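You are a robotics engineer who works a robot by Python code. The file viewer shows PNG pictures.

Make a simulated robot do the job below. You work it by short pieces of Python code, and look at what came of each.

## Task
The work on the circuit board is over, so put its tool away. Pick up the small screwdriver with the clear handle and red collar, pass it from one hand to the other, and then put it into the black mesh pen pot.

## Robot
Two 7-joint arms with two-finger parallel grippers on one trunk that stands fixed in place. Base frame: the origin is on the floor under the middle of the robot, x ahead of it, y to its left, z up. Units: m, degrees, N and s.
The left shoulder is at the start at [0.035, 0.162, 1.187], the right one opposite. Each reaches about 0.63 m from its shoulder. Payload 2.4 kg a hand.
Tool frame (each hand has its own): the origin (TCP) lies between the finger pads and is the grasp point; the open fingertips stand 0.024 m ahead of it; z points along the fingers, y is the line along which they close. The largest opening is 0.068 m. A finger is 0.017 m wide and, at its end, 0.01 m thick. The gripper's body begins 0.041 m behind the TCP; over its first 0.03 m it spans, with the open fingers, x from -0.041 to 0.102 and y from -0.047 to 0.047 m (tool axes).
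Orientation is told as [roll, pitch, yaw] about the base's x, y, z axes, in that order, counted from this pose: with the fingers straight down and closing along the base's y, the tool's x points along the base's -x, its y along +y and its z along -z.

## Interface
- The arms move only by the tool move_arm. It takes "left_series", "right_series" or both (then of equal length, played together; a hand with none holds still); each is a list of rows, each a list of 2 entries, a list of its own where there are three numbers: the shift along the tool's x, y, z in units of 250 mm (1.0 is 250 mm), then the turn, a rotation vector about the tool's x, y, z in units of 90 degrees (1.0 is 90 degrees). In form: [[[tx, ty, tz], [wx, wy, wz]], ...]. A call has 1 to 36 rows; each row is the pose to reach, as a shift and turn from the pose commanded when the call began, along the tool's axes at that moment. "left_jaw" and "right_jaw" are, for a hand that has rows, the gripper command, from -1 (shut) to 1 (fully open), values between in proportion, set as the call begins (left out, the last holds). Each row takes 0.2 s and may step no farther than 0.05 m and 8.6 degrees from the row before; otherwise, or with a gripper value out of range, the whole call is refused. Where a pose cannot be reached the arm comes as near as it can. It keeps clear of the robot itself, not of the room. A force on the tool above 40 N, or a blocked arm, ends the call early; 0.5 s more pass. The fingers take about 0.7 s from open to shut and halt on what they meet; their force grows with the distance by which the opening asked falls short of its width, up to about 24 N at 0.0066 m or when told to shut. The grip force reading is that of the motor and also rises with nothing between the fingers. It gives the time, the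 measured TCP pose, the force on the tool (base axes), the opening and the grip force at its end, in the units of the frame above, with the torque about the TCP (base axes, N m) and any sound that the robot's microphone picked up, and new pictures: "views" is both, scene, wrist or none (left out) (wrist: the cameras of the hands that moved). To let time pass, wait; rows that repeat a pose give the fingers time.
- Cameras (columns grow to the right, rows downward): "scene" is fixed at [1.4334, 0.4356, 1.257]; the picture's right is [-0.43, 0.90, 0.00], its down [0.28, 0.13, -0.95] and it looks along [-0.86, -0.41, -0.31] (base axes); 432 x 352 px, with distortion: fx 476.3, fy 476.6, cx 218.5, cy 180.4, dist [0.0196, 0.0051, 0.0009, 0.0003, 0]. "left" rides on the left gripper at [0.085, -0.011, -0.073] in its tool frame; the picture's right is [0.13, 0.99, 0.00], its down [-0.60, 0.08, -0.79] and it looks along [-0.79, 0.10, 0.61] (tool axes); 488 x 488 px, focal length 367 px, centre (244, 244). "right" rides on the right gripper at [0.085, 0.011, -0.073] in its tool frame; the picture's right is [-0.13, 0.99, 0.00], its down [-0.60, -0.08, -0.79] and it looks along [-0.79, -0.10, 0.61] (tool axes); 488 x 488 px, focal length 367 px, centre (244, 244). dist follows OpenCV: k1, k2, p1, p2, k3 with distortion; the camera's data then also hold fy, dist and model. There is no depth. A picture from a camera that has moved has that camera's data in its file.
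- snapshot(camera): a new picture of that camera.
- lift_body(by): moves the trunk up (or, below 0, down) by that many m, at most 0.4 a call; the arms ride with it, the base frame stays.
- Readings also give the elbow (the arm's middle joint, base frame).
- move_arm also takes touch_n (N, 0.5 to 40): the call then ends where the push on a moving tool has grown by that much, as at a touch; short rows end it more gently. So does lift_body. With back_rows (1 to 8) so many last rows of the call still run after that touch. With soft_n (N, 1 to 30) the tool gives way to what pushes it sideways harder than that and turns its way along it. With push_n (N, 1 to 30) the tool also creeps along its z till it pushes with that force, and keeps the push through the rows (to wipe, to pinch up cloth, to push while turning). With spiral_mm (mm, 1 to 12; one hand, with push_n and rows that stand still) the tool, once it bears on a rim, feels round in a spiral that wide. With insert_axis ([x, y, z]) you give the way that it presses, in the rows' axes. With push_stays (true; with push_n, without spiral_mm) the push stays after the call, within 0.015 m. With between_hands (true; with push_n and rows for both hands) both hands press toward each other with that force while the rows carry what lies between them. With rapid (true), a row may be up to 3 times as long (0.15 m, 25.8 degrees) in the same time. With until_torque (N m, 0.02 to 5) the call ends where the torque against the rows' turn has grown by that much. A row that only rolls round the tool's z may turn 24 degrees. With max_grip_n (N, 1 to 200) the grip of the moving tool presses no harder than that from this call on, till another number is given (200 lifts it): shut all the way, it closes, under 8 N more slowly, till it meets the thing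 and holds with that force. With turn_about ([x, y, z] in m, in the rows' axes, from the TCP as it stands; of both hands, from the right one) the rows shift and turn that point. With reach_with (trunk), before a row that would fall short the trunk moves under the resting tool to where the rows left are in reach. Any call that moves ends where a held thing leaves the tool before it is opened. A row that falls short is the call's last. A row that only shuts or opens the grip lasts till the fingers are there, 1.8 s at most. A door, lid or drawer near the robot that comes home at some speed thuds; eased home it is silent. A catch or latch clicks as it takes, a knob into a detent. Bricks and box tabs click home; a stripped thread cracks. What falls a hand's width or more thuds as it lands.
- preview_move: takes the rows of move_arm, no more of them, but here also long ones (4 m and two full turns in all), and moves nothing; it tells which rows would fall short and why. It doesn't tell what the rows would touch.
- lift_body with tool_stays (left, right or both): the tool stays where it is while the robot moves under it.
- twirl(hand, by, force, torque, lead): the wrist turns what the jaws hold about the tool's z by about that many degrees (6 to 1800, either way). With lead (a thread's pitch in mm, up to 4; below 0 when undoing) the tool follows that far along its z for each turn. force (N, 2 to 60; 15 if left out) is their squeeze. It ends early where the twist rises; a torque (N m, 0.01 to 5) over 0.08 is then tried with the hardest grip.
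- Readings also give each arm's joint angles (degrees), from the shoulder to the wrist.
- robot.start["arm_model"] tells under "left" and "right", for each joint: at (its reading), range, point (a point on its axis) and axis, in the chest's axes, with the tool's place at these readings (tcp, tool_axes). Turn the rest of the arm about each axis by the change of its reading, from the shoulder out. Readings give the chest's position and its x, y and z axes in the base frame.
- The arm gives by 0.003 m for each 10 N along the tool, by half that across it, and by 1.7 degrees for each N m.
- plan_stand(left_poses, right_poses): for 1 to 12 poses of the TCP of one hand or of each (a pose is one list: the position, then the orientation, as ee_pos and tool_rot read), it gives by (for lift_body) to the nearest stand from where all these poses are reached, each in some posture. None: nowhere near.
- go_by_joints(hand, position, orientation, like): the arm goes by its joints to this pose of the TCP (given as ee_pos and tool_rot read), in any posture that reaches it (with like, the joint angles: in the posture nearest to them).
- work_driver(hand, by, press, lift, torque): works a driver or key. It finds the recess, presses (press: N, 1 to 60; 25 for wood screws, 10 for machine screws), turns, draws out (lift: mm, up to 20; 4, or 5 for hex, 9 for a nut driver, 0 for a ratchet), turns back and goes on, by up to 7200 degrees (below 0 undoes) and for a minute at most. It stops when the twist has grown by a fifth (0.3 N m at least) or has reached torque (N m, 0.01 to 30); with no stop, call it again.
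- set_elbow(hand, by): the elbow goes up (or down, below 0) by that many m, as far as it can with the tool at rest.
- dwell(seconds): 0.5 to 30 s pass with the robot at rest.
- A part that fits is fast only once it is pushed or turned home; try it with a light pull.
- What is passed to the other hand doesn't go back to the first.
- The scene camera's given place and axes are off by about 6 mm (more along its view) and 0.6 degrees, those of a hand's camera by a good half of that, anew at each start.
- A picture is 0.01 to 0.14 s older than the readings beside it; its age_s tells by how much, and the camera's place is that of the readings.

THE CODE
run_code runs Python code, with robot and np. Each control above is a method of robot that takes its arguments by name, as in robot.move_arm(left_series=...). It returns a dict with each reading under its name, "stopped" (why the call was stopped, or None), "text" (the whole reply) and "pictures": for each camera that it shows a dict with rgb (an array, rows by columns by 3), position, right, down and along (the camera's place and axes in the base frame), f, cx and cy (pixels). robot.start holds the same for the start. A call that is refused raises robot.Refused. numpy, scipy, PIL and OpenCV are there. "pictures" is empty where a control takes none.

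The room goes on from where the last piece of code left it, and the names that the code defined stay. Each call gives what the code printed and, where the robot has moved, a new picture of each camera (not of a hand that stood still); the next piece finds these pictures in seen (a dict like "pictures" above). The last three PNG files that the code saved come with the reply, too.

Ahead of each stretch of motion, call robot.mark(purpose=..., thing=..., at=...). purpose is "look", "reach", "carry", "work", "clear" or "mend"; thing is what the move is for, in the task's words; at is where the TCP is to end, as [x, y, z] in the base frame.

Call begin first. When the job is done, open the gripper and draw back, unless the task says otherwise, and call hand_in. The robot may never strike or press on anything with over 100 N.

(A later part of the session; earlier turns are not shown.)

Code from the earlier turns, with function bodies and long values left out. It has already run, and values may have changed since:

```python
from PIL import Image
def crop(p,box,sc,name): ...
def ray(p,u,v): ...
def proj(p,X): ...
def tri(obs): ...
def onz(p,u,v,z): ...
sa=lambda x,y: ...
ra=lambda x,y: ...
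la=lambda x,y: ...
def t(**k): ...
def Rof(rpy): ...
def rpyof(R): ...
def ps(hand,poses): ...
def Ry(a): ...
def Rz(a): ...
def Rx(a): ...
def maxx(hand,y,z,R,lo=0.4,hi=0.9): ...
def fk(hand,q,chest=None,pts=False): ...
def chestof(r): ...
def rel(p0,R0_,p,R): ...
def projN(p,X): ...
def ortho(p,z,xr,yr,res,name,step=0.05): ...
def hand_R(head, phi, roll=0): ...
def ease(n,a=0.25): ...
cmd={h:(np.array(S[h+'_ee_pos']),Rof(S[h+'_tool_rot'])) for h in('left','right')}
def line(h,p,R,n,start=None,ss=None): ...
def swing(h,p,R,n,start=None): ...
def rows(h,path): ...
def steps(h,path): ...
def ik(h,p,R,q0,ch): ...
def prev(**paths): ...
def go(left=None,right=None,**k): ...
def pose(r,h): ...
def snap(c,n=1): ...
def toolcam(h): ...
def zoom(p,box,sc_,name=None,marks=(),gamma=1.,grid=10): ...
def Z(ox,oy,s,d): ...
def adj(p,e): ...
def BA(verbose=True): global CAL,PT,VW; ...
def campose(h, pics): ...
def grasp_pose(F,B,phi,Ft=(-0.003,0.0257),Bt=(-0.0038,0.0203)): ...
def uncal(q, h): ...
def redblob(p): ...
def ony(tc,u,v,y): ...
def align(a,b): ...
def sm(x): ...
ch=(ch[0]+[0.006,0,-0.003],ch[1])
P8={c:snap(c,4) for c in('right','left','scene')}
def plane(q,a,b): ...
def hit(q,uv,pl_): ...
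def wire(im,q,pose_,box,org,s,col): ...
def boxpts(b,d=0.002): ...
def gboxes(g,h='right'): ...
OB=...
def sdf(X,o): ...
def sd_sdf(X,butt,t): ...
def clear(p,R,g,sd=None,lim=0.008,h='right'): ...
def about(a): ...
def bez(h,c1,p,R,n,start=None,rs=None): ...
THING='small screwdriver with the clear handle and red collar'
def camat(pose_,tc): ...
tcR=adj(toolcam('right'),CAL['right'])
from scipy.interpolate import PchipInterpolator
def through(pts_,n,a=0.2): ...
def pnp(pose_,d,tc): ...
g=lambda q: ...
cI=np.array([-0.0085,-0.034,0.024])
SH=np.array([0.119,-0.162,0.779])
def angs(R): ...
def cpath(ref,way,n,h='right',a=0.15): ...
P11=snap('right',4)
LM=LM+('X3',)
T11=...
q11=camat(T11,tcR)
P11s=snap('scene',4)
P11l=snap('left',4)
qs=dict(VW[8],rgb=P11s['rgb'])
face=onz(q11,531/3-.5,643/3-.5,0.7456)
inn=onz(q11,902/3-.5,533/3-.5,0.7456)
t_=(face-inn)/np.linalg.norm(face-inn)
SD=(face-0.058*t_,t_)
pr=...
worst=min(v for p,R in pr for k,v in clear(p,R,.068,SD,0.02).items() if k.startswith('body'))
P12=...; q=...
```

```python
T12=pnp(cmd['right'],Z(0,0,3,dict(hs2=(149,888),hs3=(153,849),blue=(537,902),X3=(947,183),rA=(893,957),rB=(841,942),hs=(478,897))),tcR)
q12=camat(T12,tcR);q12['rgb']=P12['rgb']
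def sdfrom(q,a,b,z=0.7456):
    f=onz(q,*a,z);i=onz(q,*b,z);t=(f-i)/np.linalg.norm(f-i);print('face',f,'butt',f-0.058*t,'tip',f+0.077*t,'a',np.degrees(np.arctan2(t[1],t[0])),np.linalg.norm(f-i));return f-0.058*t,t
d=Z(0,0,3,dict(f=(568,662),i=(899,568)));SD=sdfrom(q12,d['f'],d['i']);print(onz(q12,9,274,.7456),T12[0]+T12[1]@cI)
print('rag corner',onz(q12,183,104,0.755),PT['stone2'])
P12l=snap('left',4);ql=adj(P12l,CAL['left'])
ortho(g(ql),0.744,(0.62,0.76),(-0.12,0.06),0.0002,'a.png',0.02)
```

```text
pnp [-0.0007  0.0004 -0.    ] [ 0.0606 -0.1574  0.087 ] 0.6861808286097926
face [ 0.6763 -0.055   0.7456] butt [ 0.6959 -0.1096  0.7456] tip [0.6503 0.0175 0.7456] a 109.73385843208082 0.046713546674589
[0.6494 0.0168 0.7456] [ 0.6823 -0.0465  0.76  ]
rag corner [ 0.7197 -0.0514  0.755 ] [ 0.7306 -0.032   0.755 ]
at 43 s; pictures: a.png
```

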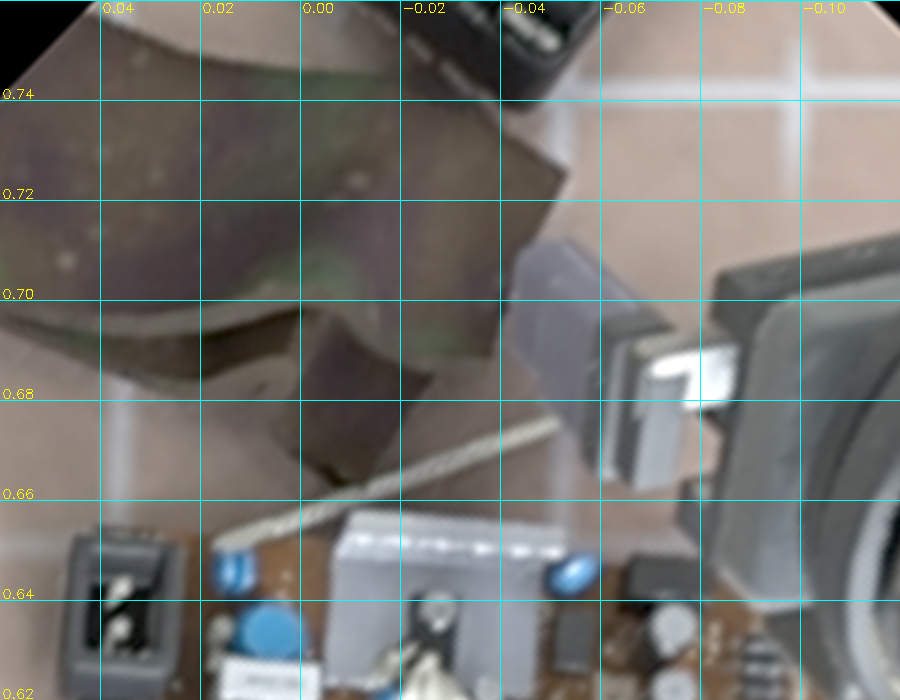

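```python
cmd['right']=T12
OB['stone']=(.7205,.03,.025,.073,-15,.742)
pr=cpath(cI,[[0.681,-0.0505,0.751,3,48.5,-6],[0.679,-0.052,0.7443,3,47.5,-5],[0.672,-0.061,0.7438,3,46.5,-5],[0.667,-0.072,0.7438,2,46,-5]],9)
for p,R in pr: print(p+R@cI,round(np.linalg.norm(p-0.166*R[:,2]-SH),4),clear(p,R,.068,SD,0.005))
robot.mark(purpose='mend',thing=THING,at=[float(x) for x in pr[-1][0]])
r13=go(right=pr,touch_n=7)
P13=snap('right',4)
q=camat(cmd['right'],tcR);PT['rag']=onz(q12,183,104,0.755);LM=tuple(k for k in LM if 'stone' not in k)+('rag',)
zoom(P13,(0,0,488,330),3,'a.png',[proj(q,PT[k]) for k in LM],grid=20,gamma=.7);
```

```text
[ 0.6822 -0.0475  0.7583] 0.4489 {}
[ 0.6815 -0.0496  0.7537] 0.4487 {}
[ 0.6805 -0.051   0.7483] 0.448 {'FL-SD': 2.4}
[ 0.6788 -0.0522  0.7443] 0.4469 {'FL-table': 4.1, 'FL-SD': -0.3}
[ 0.6756 -0.0559  0.7439] 0.4447 {'FL-table': 3.8, 'FL-SD': -1.2}
[ 0.6721 -0.0608  0.7438] 0.4418 {'FL-table': 3.7, 'FL-SD': -2.8}
[ 0.6696 -0.0654  0.7438] 0.4395 {'FL-table': 3.7, 'FL-SD': -1.3}
[ 0.6676 -0.0701  0.7438] 0.4374 {'FL-table': 3.7, 'FL-SD': 0.5}
[ 0.667  -0.072   0.7438] 0.4366 {'FL-table': 3.7, 'FL-SD': 1.3}
clock: 45.4
left_ee_pos: [0.4369, 0.0754, 1.0118]
left_tool_rot: [-0.1, 65.0, 125.0]
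left_force: [0.4, 0.4, 0.5]
left_moment: [0.01, 0.03, 0.02]
left_finger_gap: 0.0359
left_finger_force: 0.0
left_joint angles: [142.3, 38.4, -51.8, 82.0, -72.8, 81.3, 7.2]
left_elbow: [0.2779, 0.294, 0.8976]
right_ee_pos: [0.6577, -0.1075, 0.7669]
right_tool_rot: [4.3, 45.2, -171.5]
right_force: [-0.2, -0.6, 0.6]
right_moment: [-0.04, 0.0, 0.02]
right_finger_gap: 0.0682
right_finger_force: 0.1
right_joint angles: [114.9, 15.1, -60.9, 51.2, -130.0, 74.0, 24.5]
right_elbow: [0.3465, -0.2035, 0.8084]
right joints allow a turn about the tool's z of: [160.0, -200.0]
trunk travel left (down, up): [-0.002, 0.847]
chest position: [0.1015, 0.0013, 0.7872]
chest axes: [[0.9212, -0.0002, -0.3891], [0.0, 1.0, -0.0005], [0.3891, 0.0005, 0.9212]]
at 45 s; pictures: scene, right, a.png
```

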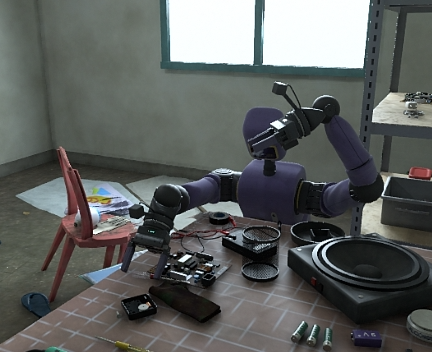

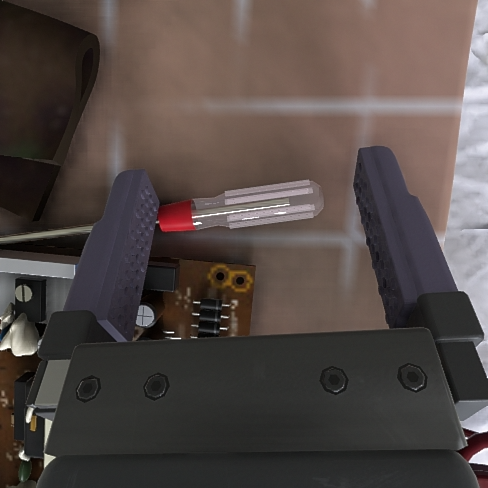

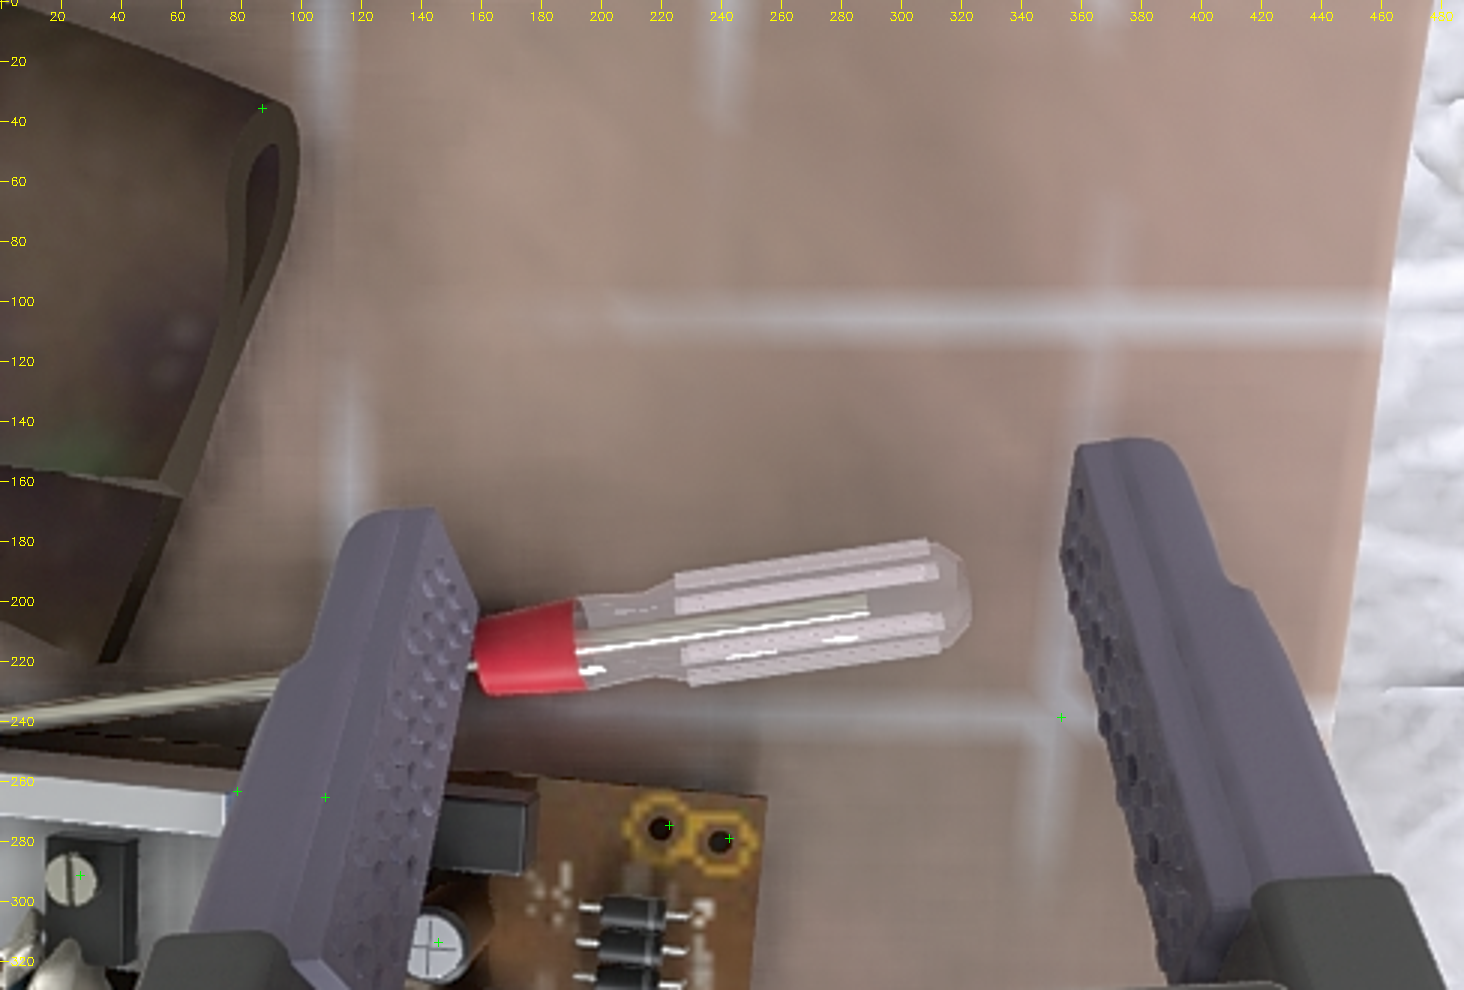

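```python
T13=pnp(cmd['right'],Z(0,0,3,dict(rA=(719,841),rB=(660,828),screw=(70,880),c1=(430,946),X1=(1054,720))),tcR)
q13=camat(T13,tcR);d=Z(0,0,3,dict(f=(481,656),i=(868,603)));SD=sdfrom(q13,d['f'],d['i']);print(T13[0]+T13[1]@cI,'edge',onz(q13,445,235,0.74),onz(q13,460,110,0.74))
cmd['right']=T13
pr=cpath(cI,[[0.6645,-0.088,0.7438,1,45.5,-5],[0.6625,-0.103,0.7438,0,45,-5]],8)
print([clear(p,R,.068,None,0.006) for p,R in pr[1::3]])
robot.mark(purpose='mend',thing=THING,at=[float(x) for x in pr[-1][0]])
r14=go(right=pr,touch_n=7)
P14=snap('right',4)
q=camat(cmd['right'],tcR)
zoom(P14,(0,0,488,330),3,'a.png',[proj(q,PT[k]) for k in LM],grid=20,gamma=.7);
```

```text
pnp [ 0.0003 -0.0011 -0.0003] [-0.0344  0.0206 -0.0583] 0.9861230724308712
face [ 0.6613 -0.073   0.7456] butt [ 0.6699 -0.1304  0.7456] tip [0.6499 0.0031 0.7456] a 98.49254069169965 0.04708990770438625
[ 0.6673 -0.0731  0.7435] edge [ 0.6562 -0.1785  0.74  ] [ 0.7013 -0.1804  0.74  ]
[{'FL-table': 3.6}, {'FL-blk': 5.7, 'FL-table': 3.7}, {'FL-table': 3.7}]
clock: 47.4
left_ee_pos: [0.4364, 0.0746, 1.0114]
left_tool_rot: [-0.2, 65.0, 125.0]
left_force: [-0.4, 0.1, 0.4]
left_moment: [-0.01, -0.02, -0.03]
left_finger_gap: 0.0359
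left_finger_force: 0.1
left_joint angles: [142.3, 38.4, -51.8, 82.0, -72.8, 81.3, 7.2]
left_elbow: [0.2779, 0.294, 0.8976]
right_ee_pos: [0.6525, -0.1369, 0.768]
right_tool_rot: [4.2, 44.0, -173.5]
right_force: [-1.4, -0.2, -0.4]
right_moment: [0.01, 0.02, -0.01]
right_finger_gap: 0.0682
right_finger_force: 0.1
right_joint angles: [114.4, 20.0, -60.3, 55.1, -128.9, 76.5, 24.3]
right_elbow: [0.3481, -0.2239, 0.8027]
right joints allow a turn about the tool's z of: [160.0, -200.0]
trunk travel left (down, up): [-0.002, 0.847]
chest position: [0.1015, 0.0012, 0.7873]
chest axes: [[0.9212, -0.0002, -0.3891], [0.0, 1.0, -0.0004], [0.3891, 0.0004, 0.9212]]
at 47 s; pictures: scene, right, a.png
```

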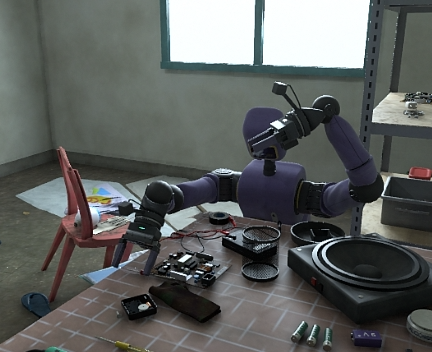

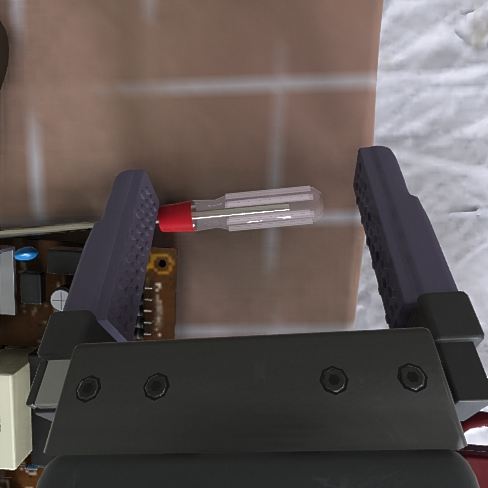

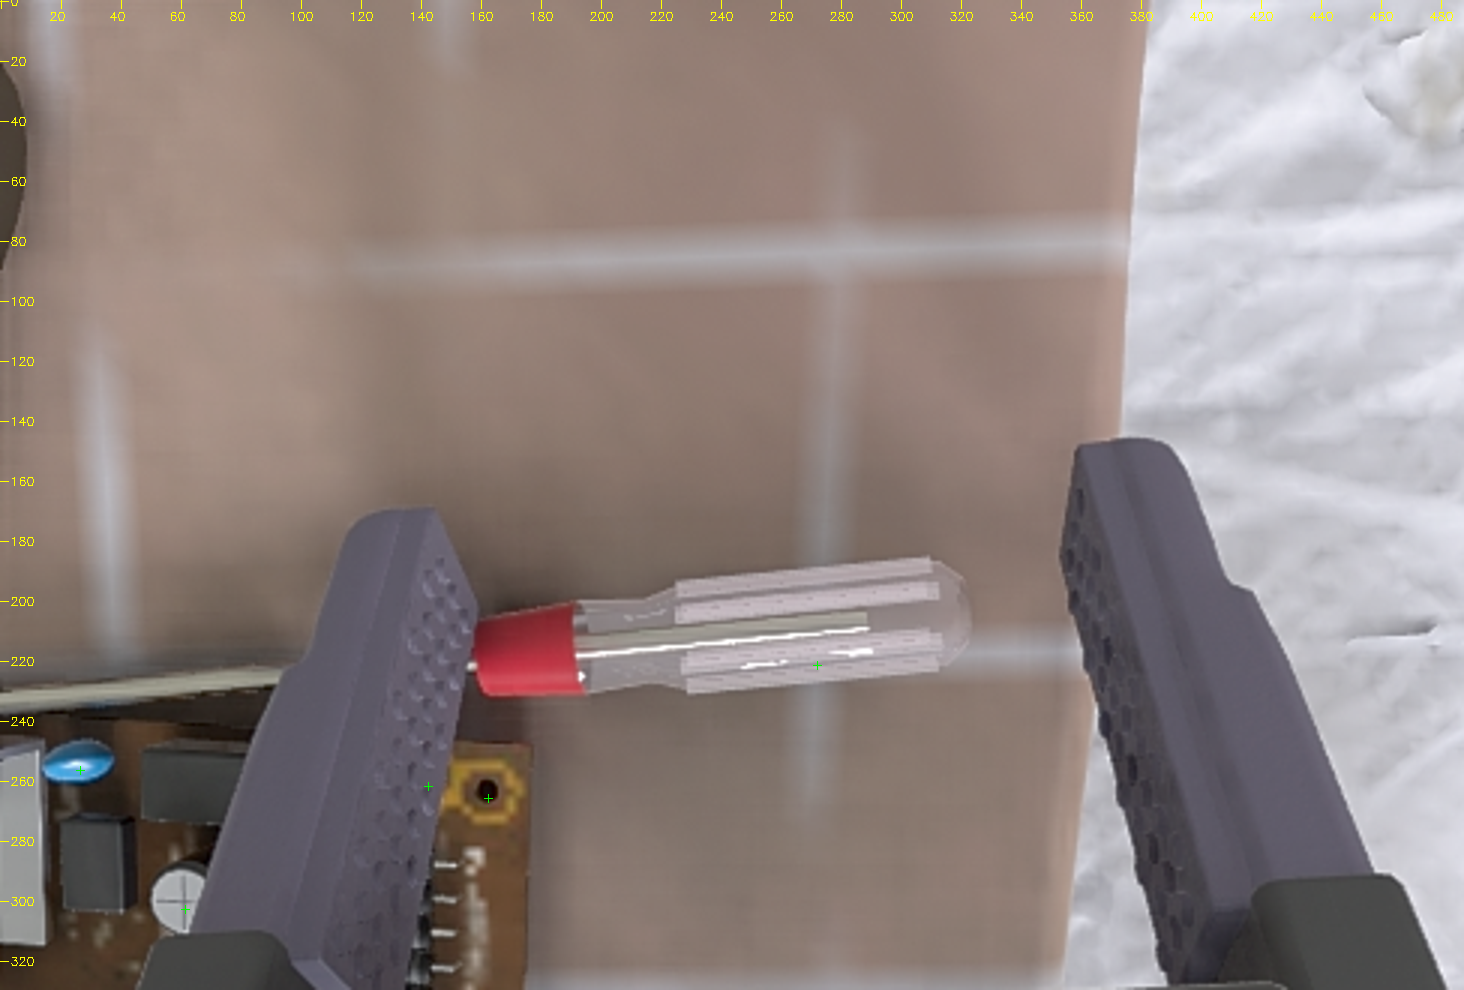

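```python
T14=pnp(cmd['right'],Z(0,0,3,dict(rA=(486,790),blue=(78,761),c1=(184,900),fl=(533,745))),tcR)
q14=camat(T14,tcR);d=Z(0,0,3,dict(f=(481,658),i=(867,621)));SD=sdfrom(q14,d['f'],d['i']);print(T14[0]+T14[1]@cI)
PT['X4']=onz(q14,838/3-.5,251/3-.5,0.74)
cmd['right']=T14
from scipy.optimize import brentq
gp=0.04;cR=np.array([-0.0085,gp/2,0.024]);cC=np.array([-0.0085,0,0.024]);Rs=hand_R(50,46)
FRp=np.vstack([boxpts(b,0.0007) for b in gboxes(gp)['FR'][:1]])
a0=np.degrees(np.arctan2(SD[1][1],SD[1][0]));P0_=SD[0]+0.052*SD[1]
sw=[]
for a in(a0,86,78,70,62,54):
    s=(a0-a)/(a0-54);t=Rz(a)[:,0];nf=Rz(a-90)[:,0]
    Pv=np.array([0.6437,-0.1075,0.7456])+nf*(0.006+(np.dot(P0_-[0.6437,-0.1075,0.7456],Rz(a0-90)[:,0])-0.006)*(1-s))+t*(np.dot(P0_-[0.6437,-0.1075,0.7456],SD[1])-0.005*s)
    sd=(Pv-0.052*t,t);base=sd[0]+(0.018-0.005*s)*t;base[2]=0.7422
    e=brentq(lambda e:sd_sdf(FRp@Rs.T+base+e*nf-Rs@cR,*sd).min(),0.004,0.03);p=base+e*nf-Rs@cR
    sw.append(p+Rs@cC);print(round(a),p+Rs@cC,round(np.linalg.norm(p-0.166*Rs[:,2]-SH),4),clear(p,Rs,gp,sd,0.008),'grip',sd[0]+.013*t,'tip',sd[0]+.135*t)
```

```text
pnp [-0.0009 -0.0003  0.0004] [-0.0198  0.0221  0.0668] 0.5037045447117213
face [ 0.6552 -0.1028  0.7456] butt [ 0.6596 -0.1607  0.7456] tip [ 0.6494 -0.0261  0.7456] a 94.33396529107581 0.04705310256990669
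[ 0.6615 -0.1033  0.7442]
94 [ 0.6538 -0.129   0.7422] 0.4668 {'FL-pcb': 0.8, 'FL-table': 2.7, 'FL-SD': 7.1, 'FR-table': 2.7, 'FR-SD': 0.0} grip [ 0.6586 -0.1477  0.7456] tip [ 0.6494 -0.0261  0.7456]
86 [ 0.6463 -0.1343  0.7422] 0.4604 {'FL-pcb': 5.4, 'FL-table': 2.7, 'FR-table': 2.7, 'FR-SD': -0.0} grip [ 0.6514 -0.1504  0.7456] tip [ 0.6599 -0.0287  0.7456]
78 [ 0.6383 -0.1379  0.7422] 0.4533 {'FL-table': 2.7, 'FR-table': 2.7, 'FR-SD': -0.0} grip [ 0.644  -0.1518  0.7456] tip [ 0.6694 -0.0324  0.7456]
70 [ 0.6297 -0.1401  0.7422] 0.4454 {'FL-table': 2.7, 'FR-table': 2.7, 'FR-SD': -0.0} grip [ 0.6364 -0.1519  0.7456] tip [ 0.6781 -0.0373  0.7456]
62 [ 0.6207 -0.1407  0.7422] 0.4369 {'FL-table': 2.7, 'FR-table': 2.7, 'FR-SD': -0.0} grip [ 0.6288 -0.1508  0.7456] tip [ 0.6861 -0.0431  0.7456]
54 [ 0.6118 -0.1397  0.7422] 0.4282 {'FL-table': 2.7, 'FR-table': 2.7, 'FR-SD': 0.0} grip [ 0.6214 -0.1484  0.7456] tip [ 0.6931 -0.0497  0.7456]
at 47 s; pictures: none, as the robot has not moved
```

```python
gp=0.044;cR=np.array([-0.0085,gp/2,0.024]);FRp=np.vstack([boxpts(b,0.0007) for b in gboxes(gp)['FR'][:1]])
sw=[]
for a,u,ro in((a0,39,6),(86,43,5),(78,47,3),(70,51,1),(62,53,0),(54,54,0)):
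    Rs=hand_R(u,46,ro)
    s=(a0-a)/(a0-54);t=Rz(a)[:,0];nf=Rz(a-90)[:,0]
    Pv=np.array([0.6437,-0.1075,0.7456])+nf*(0.006+(np.dot(P0_-[0.6437,-0.1075,0.7456],Rz(a0-90)[:,0])-0.006)*(1-s))+t*(np.dot(P0_-[0.6437,-0.1075,0.7456],SD[1])-0.005*s)
    sd=(Pv-0.052*t,t);base=sd[0]+(0.017-0.004*s)*t;base[2]=0.7425
    e=brentq(lambda e:sd_sdf(FRp@Rs.T+base+e*nf-Rs@cR,*sd).min(),0.004,0.03);p=base+e*nf-Rs@cR
    sw.append(list(p+Rs@cC)+[u,46,ro]);print(round(a),p+Rs@cC,round(np.linalg.norm(p-0.166*Rs[:,2]-SH),4),clear(p,Rs,gp,sd,0.008))
print(T14[0]+T14[1]@cC)
top=np.array(sw[0])+[0.003,0,0.017,0,2,0]
pr=cpath(cC,[[0.6635,-0.136,0.750,1,45,-5],[0.662,-0.134,0.7585,10,46,-1],top],10)
a_,A_0=cmd['right'];c0=a_+A_0@cC;an0=np.array(angs(A_0))
pr=[]
for s,r in zip(ease(10),np.r_[0,0,ease(8)]):
    c=c0+(top[:3]-c0)*r;c[2]=c0[2]+(top[2]-c0[2])*(1-(1-s)**3);c[:2]+=0.002*np.sin(np.pi*s);R=hand_R(*(an0+(top[3:]-an0)*r));pr.append((c-R@cC,R))
for p,R in pr: print(p+R@cC,round(np.linalg.norm(p-0.166*R[:,2]-SH),4),clear(p,R,.068,SD,0.006))
print(steps('right',pr),prev(right=pr))
```

```text
94 [ 0.6574 -0.1248  0.7442] 0.4516 {'FL-pcb': 1.5, 'FL-table': 6.3, 'FL-SD': 2.5, 'FR-table': 2.2, 'FR-SD': 0.0}
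86 [ 0.6481 -0.131   0.7439] 0.4499 {'FL-pcb': 1.4, 'FL-table': 5.8, 'FR-table': 2.4, 'FR-SD': 0.0}
78 [ 0.6381 -0.1358  0.7433] 0.4477 {'FL-pcb': 6.0, 'FL-table': 4.7, 'FR-table': 2.6, 'FR-SD': -0.0}
70 [ 0.6277 -0.1392  0.7428] 0.4456 {'FL-table': 3.6, 'FR-table': 2.9, 'FR-SD': 0.0}
62 [ 0.6181 -0.1403  0.7425] 0.4404 {'FL-table': 3.0, 'FR-table': 3.0, 'FR-SD': -0.0}
54 [ 0.6091 -0.1395  0.7425] 0.4336 {'FL-table': 3.0, 'FR-table': 3.0, 'FR-SD': 0.0}
[ 0.6637 -0.1372  0.7463]
[ 0.6638 -0.137   0.7474] 0.4313 {'FL-table': 5.2, 'FL-SD': -0.6}
[ 0.6643 -0.1365  0.7505] 0.4326 {'FL-SD': 1.2}
[ 0.6649 -0.1353  0.7544] 0.4336 {'FL-SD': 4.1}
[ 0.6649 -0.1333  0.7574] 0.4337 {}
[ 0.6646 -0.1311  0.7593] 0.4346 {}
[ 0.6638 -0.1292  0.7604] 0.437 {}
[ 0.6628 -0.1276  0.761 ] 0.441 {}
[ 0.6616 -0.1262  0.7611] 0.4467 {}
[ 0.6607 -0.1252  0.7612] 0.4522 {}
[ 0.6604 -0.1248  0.7612] 0.4542 {}
(np.float64(0.003996092284636618), np.float64(5.4384272286556765)) every row is in reach
at 47 s; pictures: scene
```

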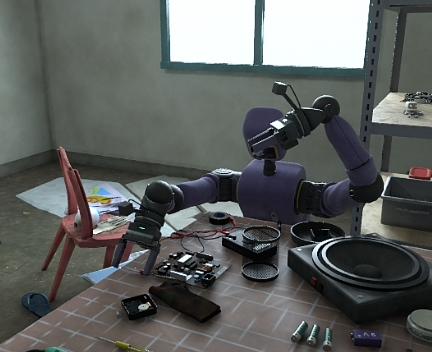

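```python
pr=[(p+np.array([0.0012,0.0015,0])*max(0,1-i/5),R) for i,(p,R) in enumerate(pr)]
robot.mark(purpose='mend',thing=THING,at=[float(x) for x in pr[-1][0]])
r15=go(right=pr)
P15=snap('right',4);LM=LM+('X4',)
q=camat(cmd['right'],tcR)
sdm=lambda q:[proj(q,SD[0]+s*SD[1]) for s in(0,0.011,0.058,0.135)]
zoom(P15,(0,0,488,330),3,'a.png',[proj(q,PT[k]) for k in LM]+sdm(q),grid=20,gamma=.7);
```

```text
clock: 49.8
left_ee_pos: [0.4363, 0.0744, 1.0115]
left_tool_rot: [-0.2, 65.0, 124.9]
left_force: [0.0, -0.2, -0.5]
left_moment: [0.01, 0.03, 0.01]
left_finger_gap: 0.0359
left_finger_force: 0.1
left_joint angles: [142.3, 38.4, -51.8, 82.0, -72.8, 81.3, 7.2]
left_elbow: [0.2779, 0.294, 0.8976]
right_ee_pos: [0.6536, -0.1335, 0.7828]
right_tool_rot: [-7.7, 47.0, -150.6]
right_force: [-0.5, -0.1, -0.2]
right_moment: [0.02, 0.03, 0.0]
right_finger_gap: 0.0682
right_finger_force: 0.0
right_joint angles: [117.5, 17.2, -47.2, 30.4, -102.8, 73.9, -24.5]
right_elbow: [0.3426, -0.214, 0.8184]
right joints allow a turn about the tool's z of: [200.0, -140.0]
trunk travel left (down, up): [-0.002, 0.847]
chest position: [0.1015, 0.0011, 0.7873]
chest axes: [[0.9212, -0.0001, -0.3891], [0.0, 1.0, -0.0002], [0.3891, 0.0002, 0.9212]]
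at 50 s; pictures: scene, right, a.png
```

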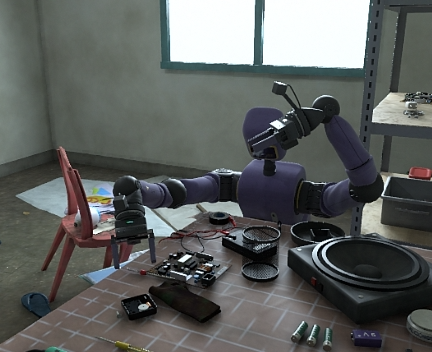

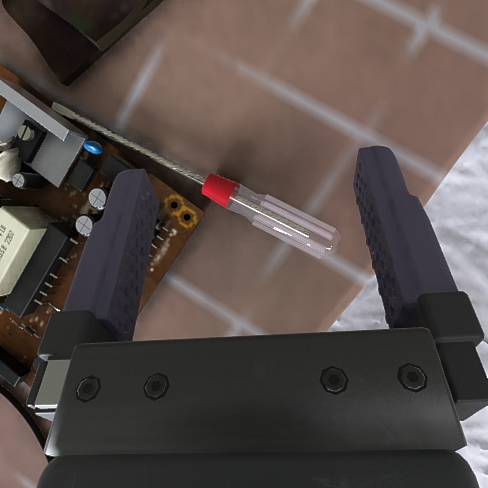

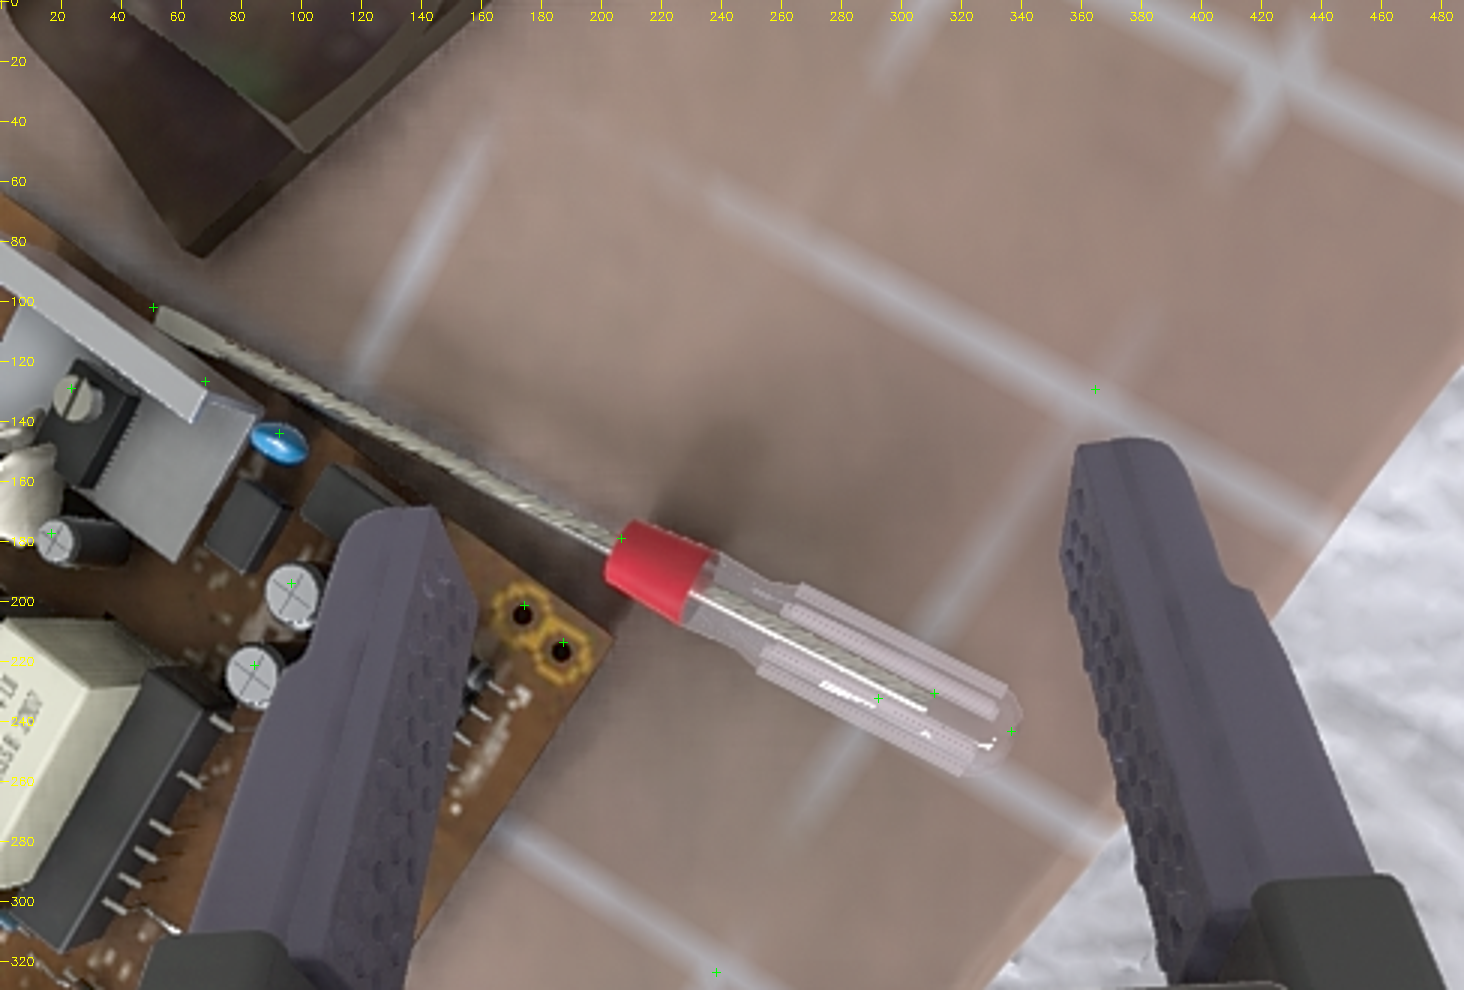

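```python
T15=pnp(cmd['right'],Z(0,0,3,dict(rA=(561,651),rB=(521,614),blue=(279,442),c1=(293,593),c2=(254,677),fl=(612,639),screw=(73,398),c5=(56,543))),tcR)
cmd['right']=T15
w0=np.array(sw[0])+[0.0015,-0.001,0,0,0,0]
way=[w0+[0.0005,0,0.005,0,0.5,0],w0,sw[1],sw[2],sw[3]]
pr=cpath(cC,[list(w) for w in way],14)
print([min(clear(p,R,gp).items(),key=lambda x:x[1],default=None) for p,R in pr],prev(right=pr))
robot.mark(purpose='mend',thing=THING,at=[float(x) for x in pr[-1][0]])
r16=go(right=pr,right_jaw=gp/0.068*2-1,max_grip_n=200,touch_n=7)
P16=snap('right',4)
q=camat(cmd['right'],tcR)
zoom(P16,(0,0,488,330),3,'a.png',[proj(q,PT[k]) for k in LM],grid=20,gamma=.7);
```

```text
pnp [ 0.0017 -0.0002  0.0014] [0.0149 0.0651 0.0844] 2.609909961493789
[None, None, None, ('FL-pcb', 7.3), ('FL-pcb', 2.2), ('FL-pcb', 1.3), ('FL-pcb', 1.3), ('FL-pcb', 1.4), ('FR-table', 2.5), ('FR-table', 2.6), ('FR-table', 2.7), ('FR-table', 2.8), ('FR-table', 2.9), ('FR-table', 2.9)] every row is in reach
clock: 52.1
left_ee_pos: [0.4363, 0.0741, 1.0115]
left_tool_rot: [-0.2, 65.0, 124.9]
left_force: [-1.4, -0.6, 0.3]
left_moment: [0.02, -0.02, 0.01]
left_finger_gap: 0.0359
left_finger_force: 0.0
left_joint angles: [142.3, 38.3, -51.8, 81.9, -72.8, 81.3, 7.1]
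left_elbow: [0.2792, 0.2948, 0.8971]
right_ee_pos: [0.6429, -0.1374, 0.7649]
right_tool_rot: [-6.1, 45.4, -147.2]
right_force: [-1.1, -1.3, 3.5]
right_moment: [-0.06, -0.04, 0.0]
right_finger_gap: 0.0438
right_finger_force: 0.0
right_joint angles: [112.9, 21.5, -47.8, 39.9, -102.4, 75.5, -22.8]
right_elbow: [0.3402, -0.2356, 0.7991]
right joints allow a turn about the tool's z of: [200.0, -140.0]
trunk travel left (down, up): [-0.002, 0.847]
chest position: [0.101, 0.0009, 0.7873]
chest axes: [[0.9214, -0.0003, -0.3885], [0.0003, 1.0, -0.0001], [0.3885, 0.0, 0.9214]]
stopped in row 9 (right hand): the force on the tool changed by as much as was asked; the commanded pose now lies on the row's line, as far along as the tool got
at 52 s; pictures: scene, right, a.png
```

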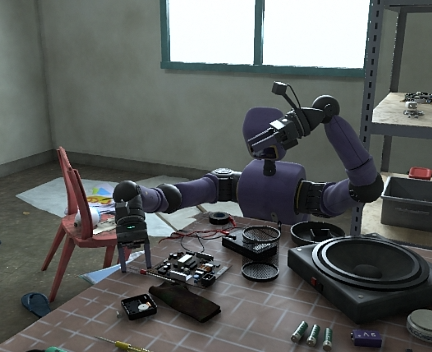

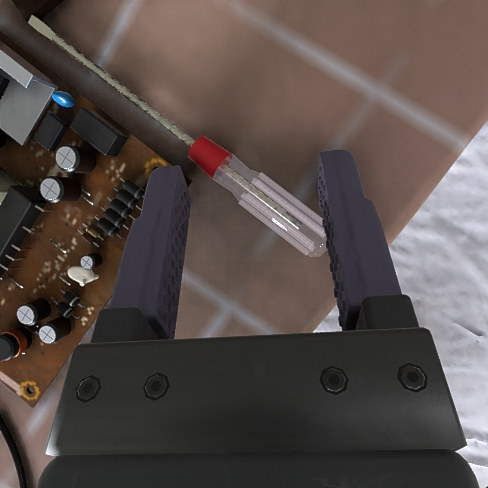

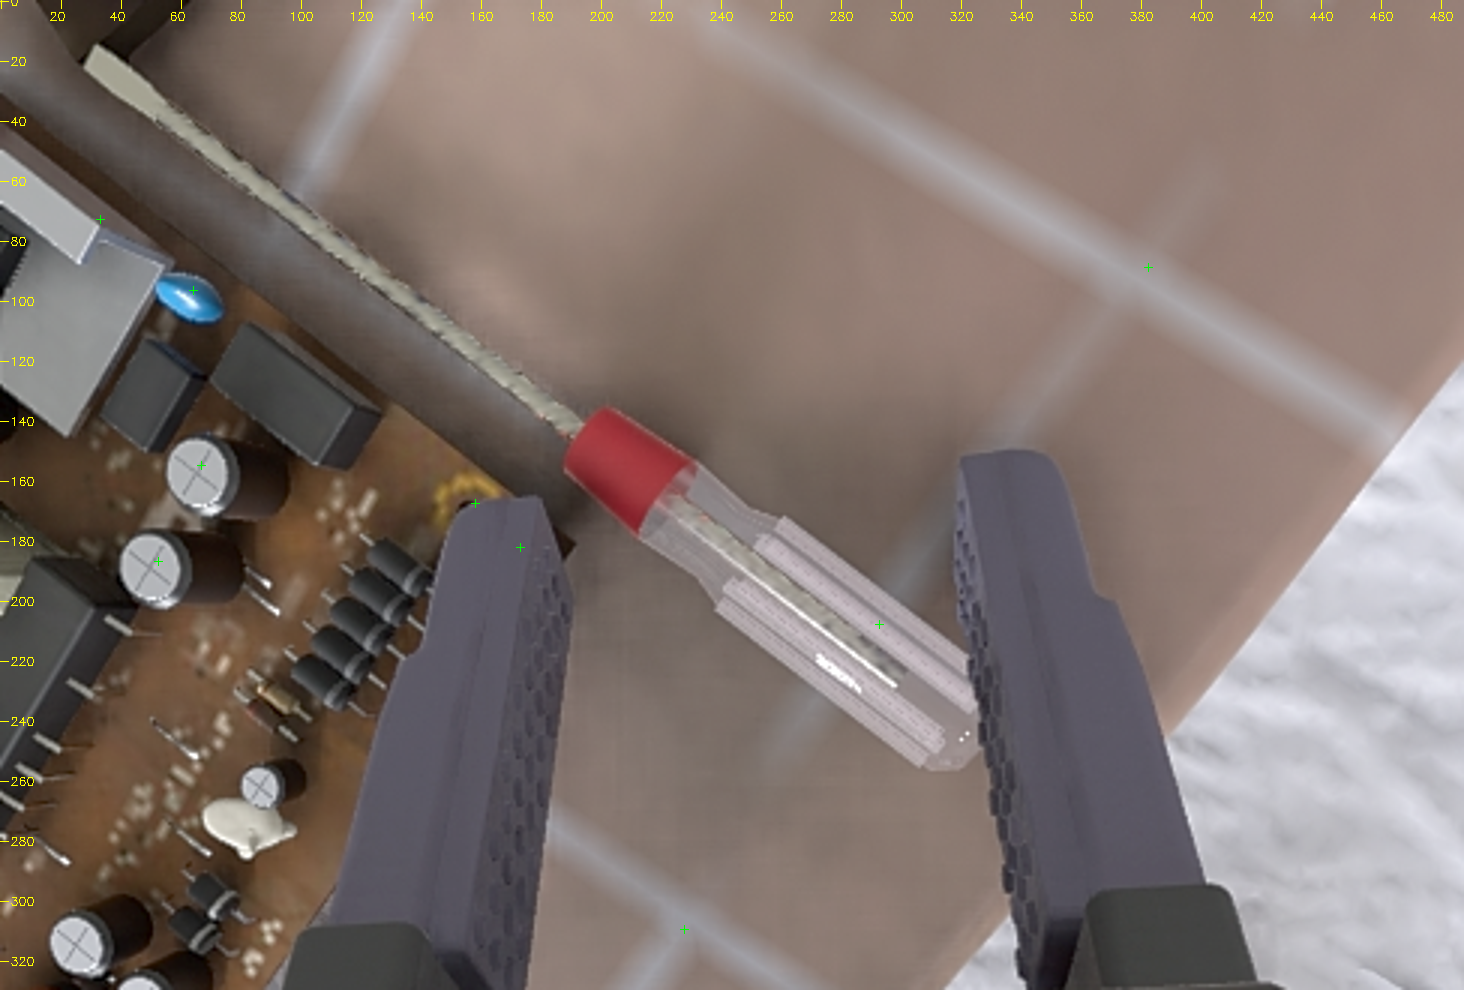

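```python
T16=pnp(cmd['right'],Z(0,0,3,dict(blue=(189,297),c1=(198,473),c2=(151,568),c4=(78,945),fl=(577,545),X2=(672,937))),tcR)
q16=camat(T16,tcR);d=Z(0,0,3,dict(f=(583,436),i=(898,679)));SD=sdfrom(q16,d['f'],d['i']);print(onz(q16,29.5,19,.7456),T16[0]+T16[1]@cI+T16[1][:,1]*0.012,angs(T16[1]))
q15=camat(T15,tcR)
pv=SD[0]+0.015*SD[1];print('pivot',pv)
for uv,z in(((67,85),0.741),((102,50),0.746),((153,0),0.743),((135,0),0.752)):
    X=onz(q15,*uv,z);print(X,np.linalg.norm((X-pv)[:2]))
for uv,z in(((98,45),0.75),((60,165),0.745),((37,220),0.741)):
    X=onz(q13,*uv,z);print(X,np.linalg.norm((X-pv)[:2]))
```

```text
pnp [ 0.0018 -0.0005  0.0004] [ 0.0186 -0.1789  0.4697] 1.6394364024371408
face [ 0.6556 -0.103   0.7456] butt [ 0.6513 -0.1608  0.7456] tip [ 0.6613 -0.0262  0.7456] a 85.7258705867448 0.04666791914467908
[ 0.661  -0.0267  0.7456] [ 0.6392 -0.1124  0.7442] [np.float64(41.70370266749452), np.float64(45.86532314412097), np.float64(5.8361361484976895)]
pivot [ 0.6524 -0.1458  0.7456]
[ 0.6605 -0.0252  0.741 ] 0.12090505126212009
[ 0.6806 -0.037   0.746 ] 0.11247398689454019
[ 0.7083 -0.0459  0.743 ] 0.11450757242403223
[ 0.7026 -0.0451  0.752 ] 0.11261155680506692
[ 0.7191 -0.0542  0.75  ] 0.11339773077596313
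[ 0.68   -0.0368  0.745 ] 0.11248153007551413
[ 0.6598 -0.0249  0.741 ] 0.12118484546108235
at 52 s; pictures: none, as the robot has not moved
```

```python
OB['table']=(.7,.2,.5,.378,0,.740);OB['stone']=(.712,.025,.035,.072,-22,.752)
cmd['right']=T16
G,GR=grasp_pose(SD[0]+0.058*SD[1],SD[0],43,Ft=(-0.0035,0.0260),Bt=(-0.0052,0.0212))
cG=G+GR@cC;aG=np.array(angs(GR));print(cG,aG,clear(G,GR,.068,SD))
def hop(c1,an1,n,top,lead=2,tail=3,kick=(0,0)):
    a_,A_0=cmd['right'];c0=a_+A_0@cC;an0=np.array(angs(A_0));out=[]
    rr=np.r_[np.zeros(lead),ease(n-lead-tail,0.3),np.ones(tail)]
    zi=PchipInterpolator([0,lead+2,n-tail-2,n,n+1],[c0[2],top,top,c1[2],c1[2]])
    for i,r in enumerate(rr):
        c=c0+(np.array(c1)-c0)*r;c[2]=zi(i+1);c[:2]+=np.array(kick)*(1-r);R=hand_R(*(an0+(np.array(an1)-an0)*r));out.append((c-R@cC,R))
    return out
pr=hop(cG,aG,14,0.759,kick=(0.001,-0.001))
for p,R in pr: print(p+R@cC,round(np.linalg.norm(p-0.166*R[:,2]-SH),4),clear(p,R,.068,SD,0.006))
print(steps('right',pr))
F0=SD[0]+0.058*SD[1]
def slide(pose_,F0,F1,da,n):
    p,R=pose_;out=[]
    for s in ease(n,0.3):
        Q=Rz(da*s);out.append((F0+(np.array(F1)-F0)*(1-(1-s)**3)+Q@(p-F0),Q@R))
    return out
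sl=slide((G,GR),F0,[0.656,-0.113,0.7456],-37,9)
for p,R in sl: print(p+R@GR.T@(SD[0]+0.135*SD[1]-G),round(np.linalg.norm(p-0.166*R[:,2]-SH),4),clear(p,R,.058,None,0.008))
print(prev(right=pr+sl))
q=np.array(r16['right_joint angles'])
for p,R in pr+sl: q,e=ik('right',p,R,q,ch)
print(q,e,fk('right',q,ch,True)[2][3:6])
```

```text
[ 0.6405 -0.1327  0.7658  2.6957  3.4238]
[ 0.6507 -0.1318  0.7425] [ 2.6957 43.      3.4238] {'FL-pcb': 3.9, 'FL-table': 3.9, 'FL-SD': 0.8, 'FR-table': 0.7, 'FR-SD': 4.7}
[ 0.6536 -0.1307  0.7485] 0.4543 {'FR-table': 5.3}
[ 0.6536 -0.1307  0.7538] 0.4556 {}
[ 0.6535 -0.1308  0.7575] 0.4547 {}
[ 0.6532 -0.1309  0.759 ] 0.45 {}
[ 0.6528 -0.131   0.759 ] 0.4427 {}
[ 0.6523 -0.1312  0.759 ] 0.4362 {}
[ 0.6519 -0.1313  0.759 ] 0.4315 {}
[ 0.6514 -0.1315  0.759 ] 0.4285 {}
[ 0.651  -0.1316  0.759 ] 0.4275 {}
[ 0.6507 -0.1317  0.7573] 0.4271 {'FR-SD': 6.0}
[ 0.6507 -0.1318  0.7532] 0.4261 {'FR-SD': 4.9}
[ 0.6507 -0.1318  0.7483] 0.4247 {'FL-SD': 4.9, 'FR-SD': 4.8}
[ 0.6507 -0.1318  0.7442] 0.4237 {'FL-pcb': 5.1, 'FL-table': 5.6, 'FL-SD': 2.1, 'FR-table': 2.4, 'FR-SD': 4.7}
[ 0.6507 -0.1318  0.7425] 0.4232 {'FL-pcb': 3.9, 'FL-table': 3.9, 'FL-SD': 0.8, 'FR-table': 0.7, 'FR-SD': 4.7}
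(np.float64(0.006073132311774223), np.float64(5.944012944171453))
[ 0.6628 -0.0272  0.7456] 0.4227 {'FL-pcb': 4.3, 'FL-table': 3.7, 'FR-table': 0.9}
[ 0.6673 -0.03    0.7456] 0.4216 {'FL-pcb': 4.6, 'FL-table': 3.7, 'FR-table': 0.9}
[ 0.6744 -0.0342  0.7456] 0.4207 {'FL-pcb': 4.8, 'FL-table': 3.7, 'FR-table': 0.9}
[ 0.682  -0.0386  0.7456] 0.4215 {'FL-pcb': 5.1, 'FL-table': 3.7, 'FR-table': 0.9}
[ 0.6894 -0.0429  0.7456] 0.4239 {'FL-pcb': 5.4, 'FL-table': 3.7, 'FR-table': 0.9}
[ 0.6963 -0.0472  0.7456] 0.4281 {'FL-pcb': 5.7, 'FL-table': 3.7, 'FR-table': 0.9}
[ 0.7023 -0.0514  0.7456] 0.4334 {'FL-pcb': 5.9, 'FL-table': 3.7, 'FR-table': 0.9}
[ 0.7057 -0.0542  0.7456] 0.4372 {'FL-pcb': 6.2, 'FL-table': 3.7, 'FR-table': 0.9}
[ 0.7068 -0.0551  0.7456] 0.4386 {'FL-pcb': 6.2, 'FL-table': 3.7, 'FR-table': 0.9}
every row is in reach
[ 117.0429    9.7017  -65.4966   51.4173 -144.1629   96.2388   67.1275] 0.003039442526183431 [array([ 0.3582, -0.1774,  0.8086]), array([ 0.4264, -0.1534,  0.8302]), array([ 0.5325, -0.0639,  0.8871])]
at 52 s; pictures: scene
```

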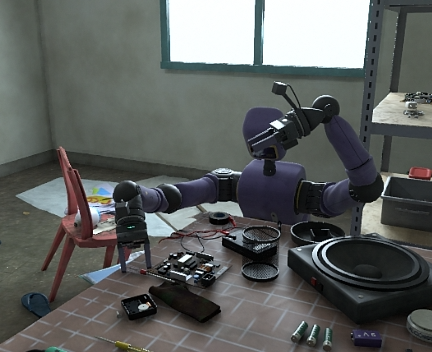

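```python
robot.mark(purpose='mend',thing=THING,at=[float(x) for x in G])
r17=go(right=pr[:10],right_jaw=1)
P17=snap('right',4)
q=camat(cmd['right'],tcR)
zoom(P17,(0,0,488,330),3,'a.png',[proj(q,PT[k]) for k in LM]+sdm(q),grid=20,gamma=.7);
```

```text
clock: 55.1
left_ee_pos: [0.4364, 0.0746, 1.0115]
left_tool_rot: [-0.2, 65.0, 125.0]
left_force: [0.4, 0.1, 0.2]
left_moment: [0.0, -0.02, 0.01]
left_finger_gap: 0.0359
left_finger_force: 0.0
left_joint angles: [142.3, 38.4, -51.8, 82.0, -72.8, 81.3, 7.2]
left_elbow: [0.2804, 0.2956, 0.8953]
right_ee_pos: [0.6406, -0.13, 0.7794]
right_tool_rot: [-3.6, 43.1, 178.2]
right_force: [0.9, 0.1, 0.4]
right_moment: [0.02, 0.01, 0.02]
right_finger_gap: 0.0678
right_finger_force: 0.1
right_joint angles: [115.3, 21.6, -59.8, 59.2, -126.0, 79.6, 31.5]
right_elbow: [0.341, -0.228, 0.8062]
right joints allow a turn about the tool's z of: [160.0, -200.0]
trunk travel left (down, up): [-0.002, 0.847]
chest position: [0.1014, 0.0012, 0.7873]
chest axes: [[0.9212, -0.0001, -0.389], [0.0, 1.0, -0.0004], [0.389, 0.0004, 0.9212]]
at 55 s; pictures: scene, right, a.png
```

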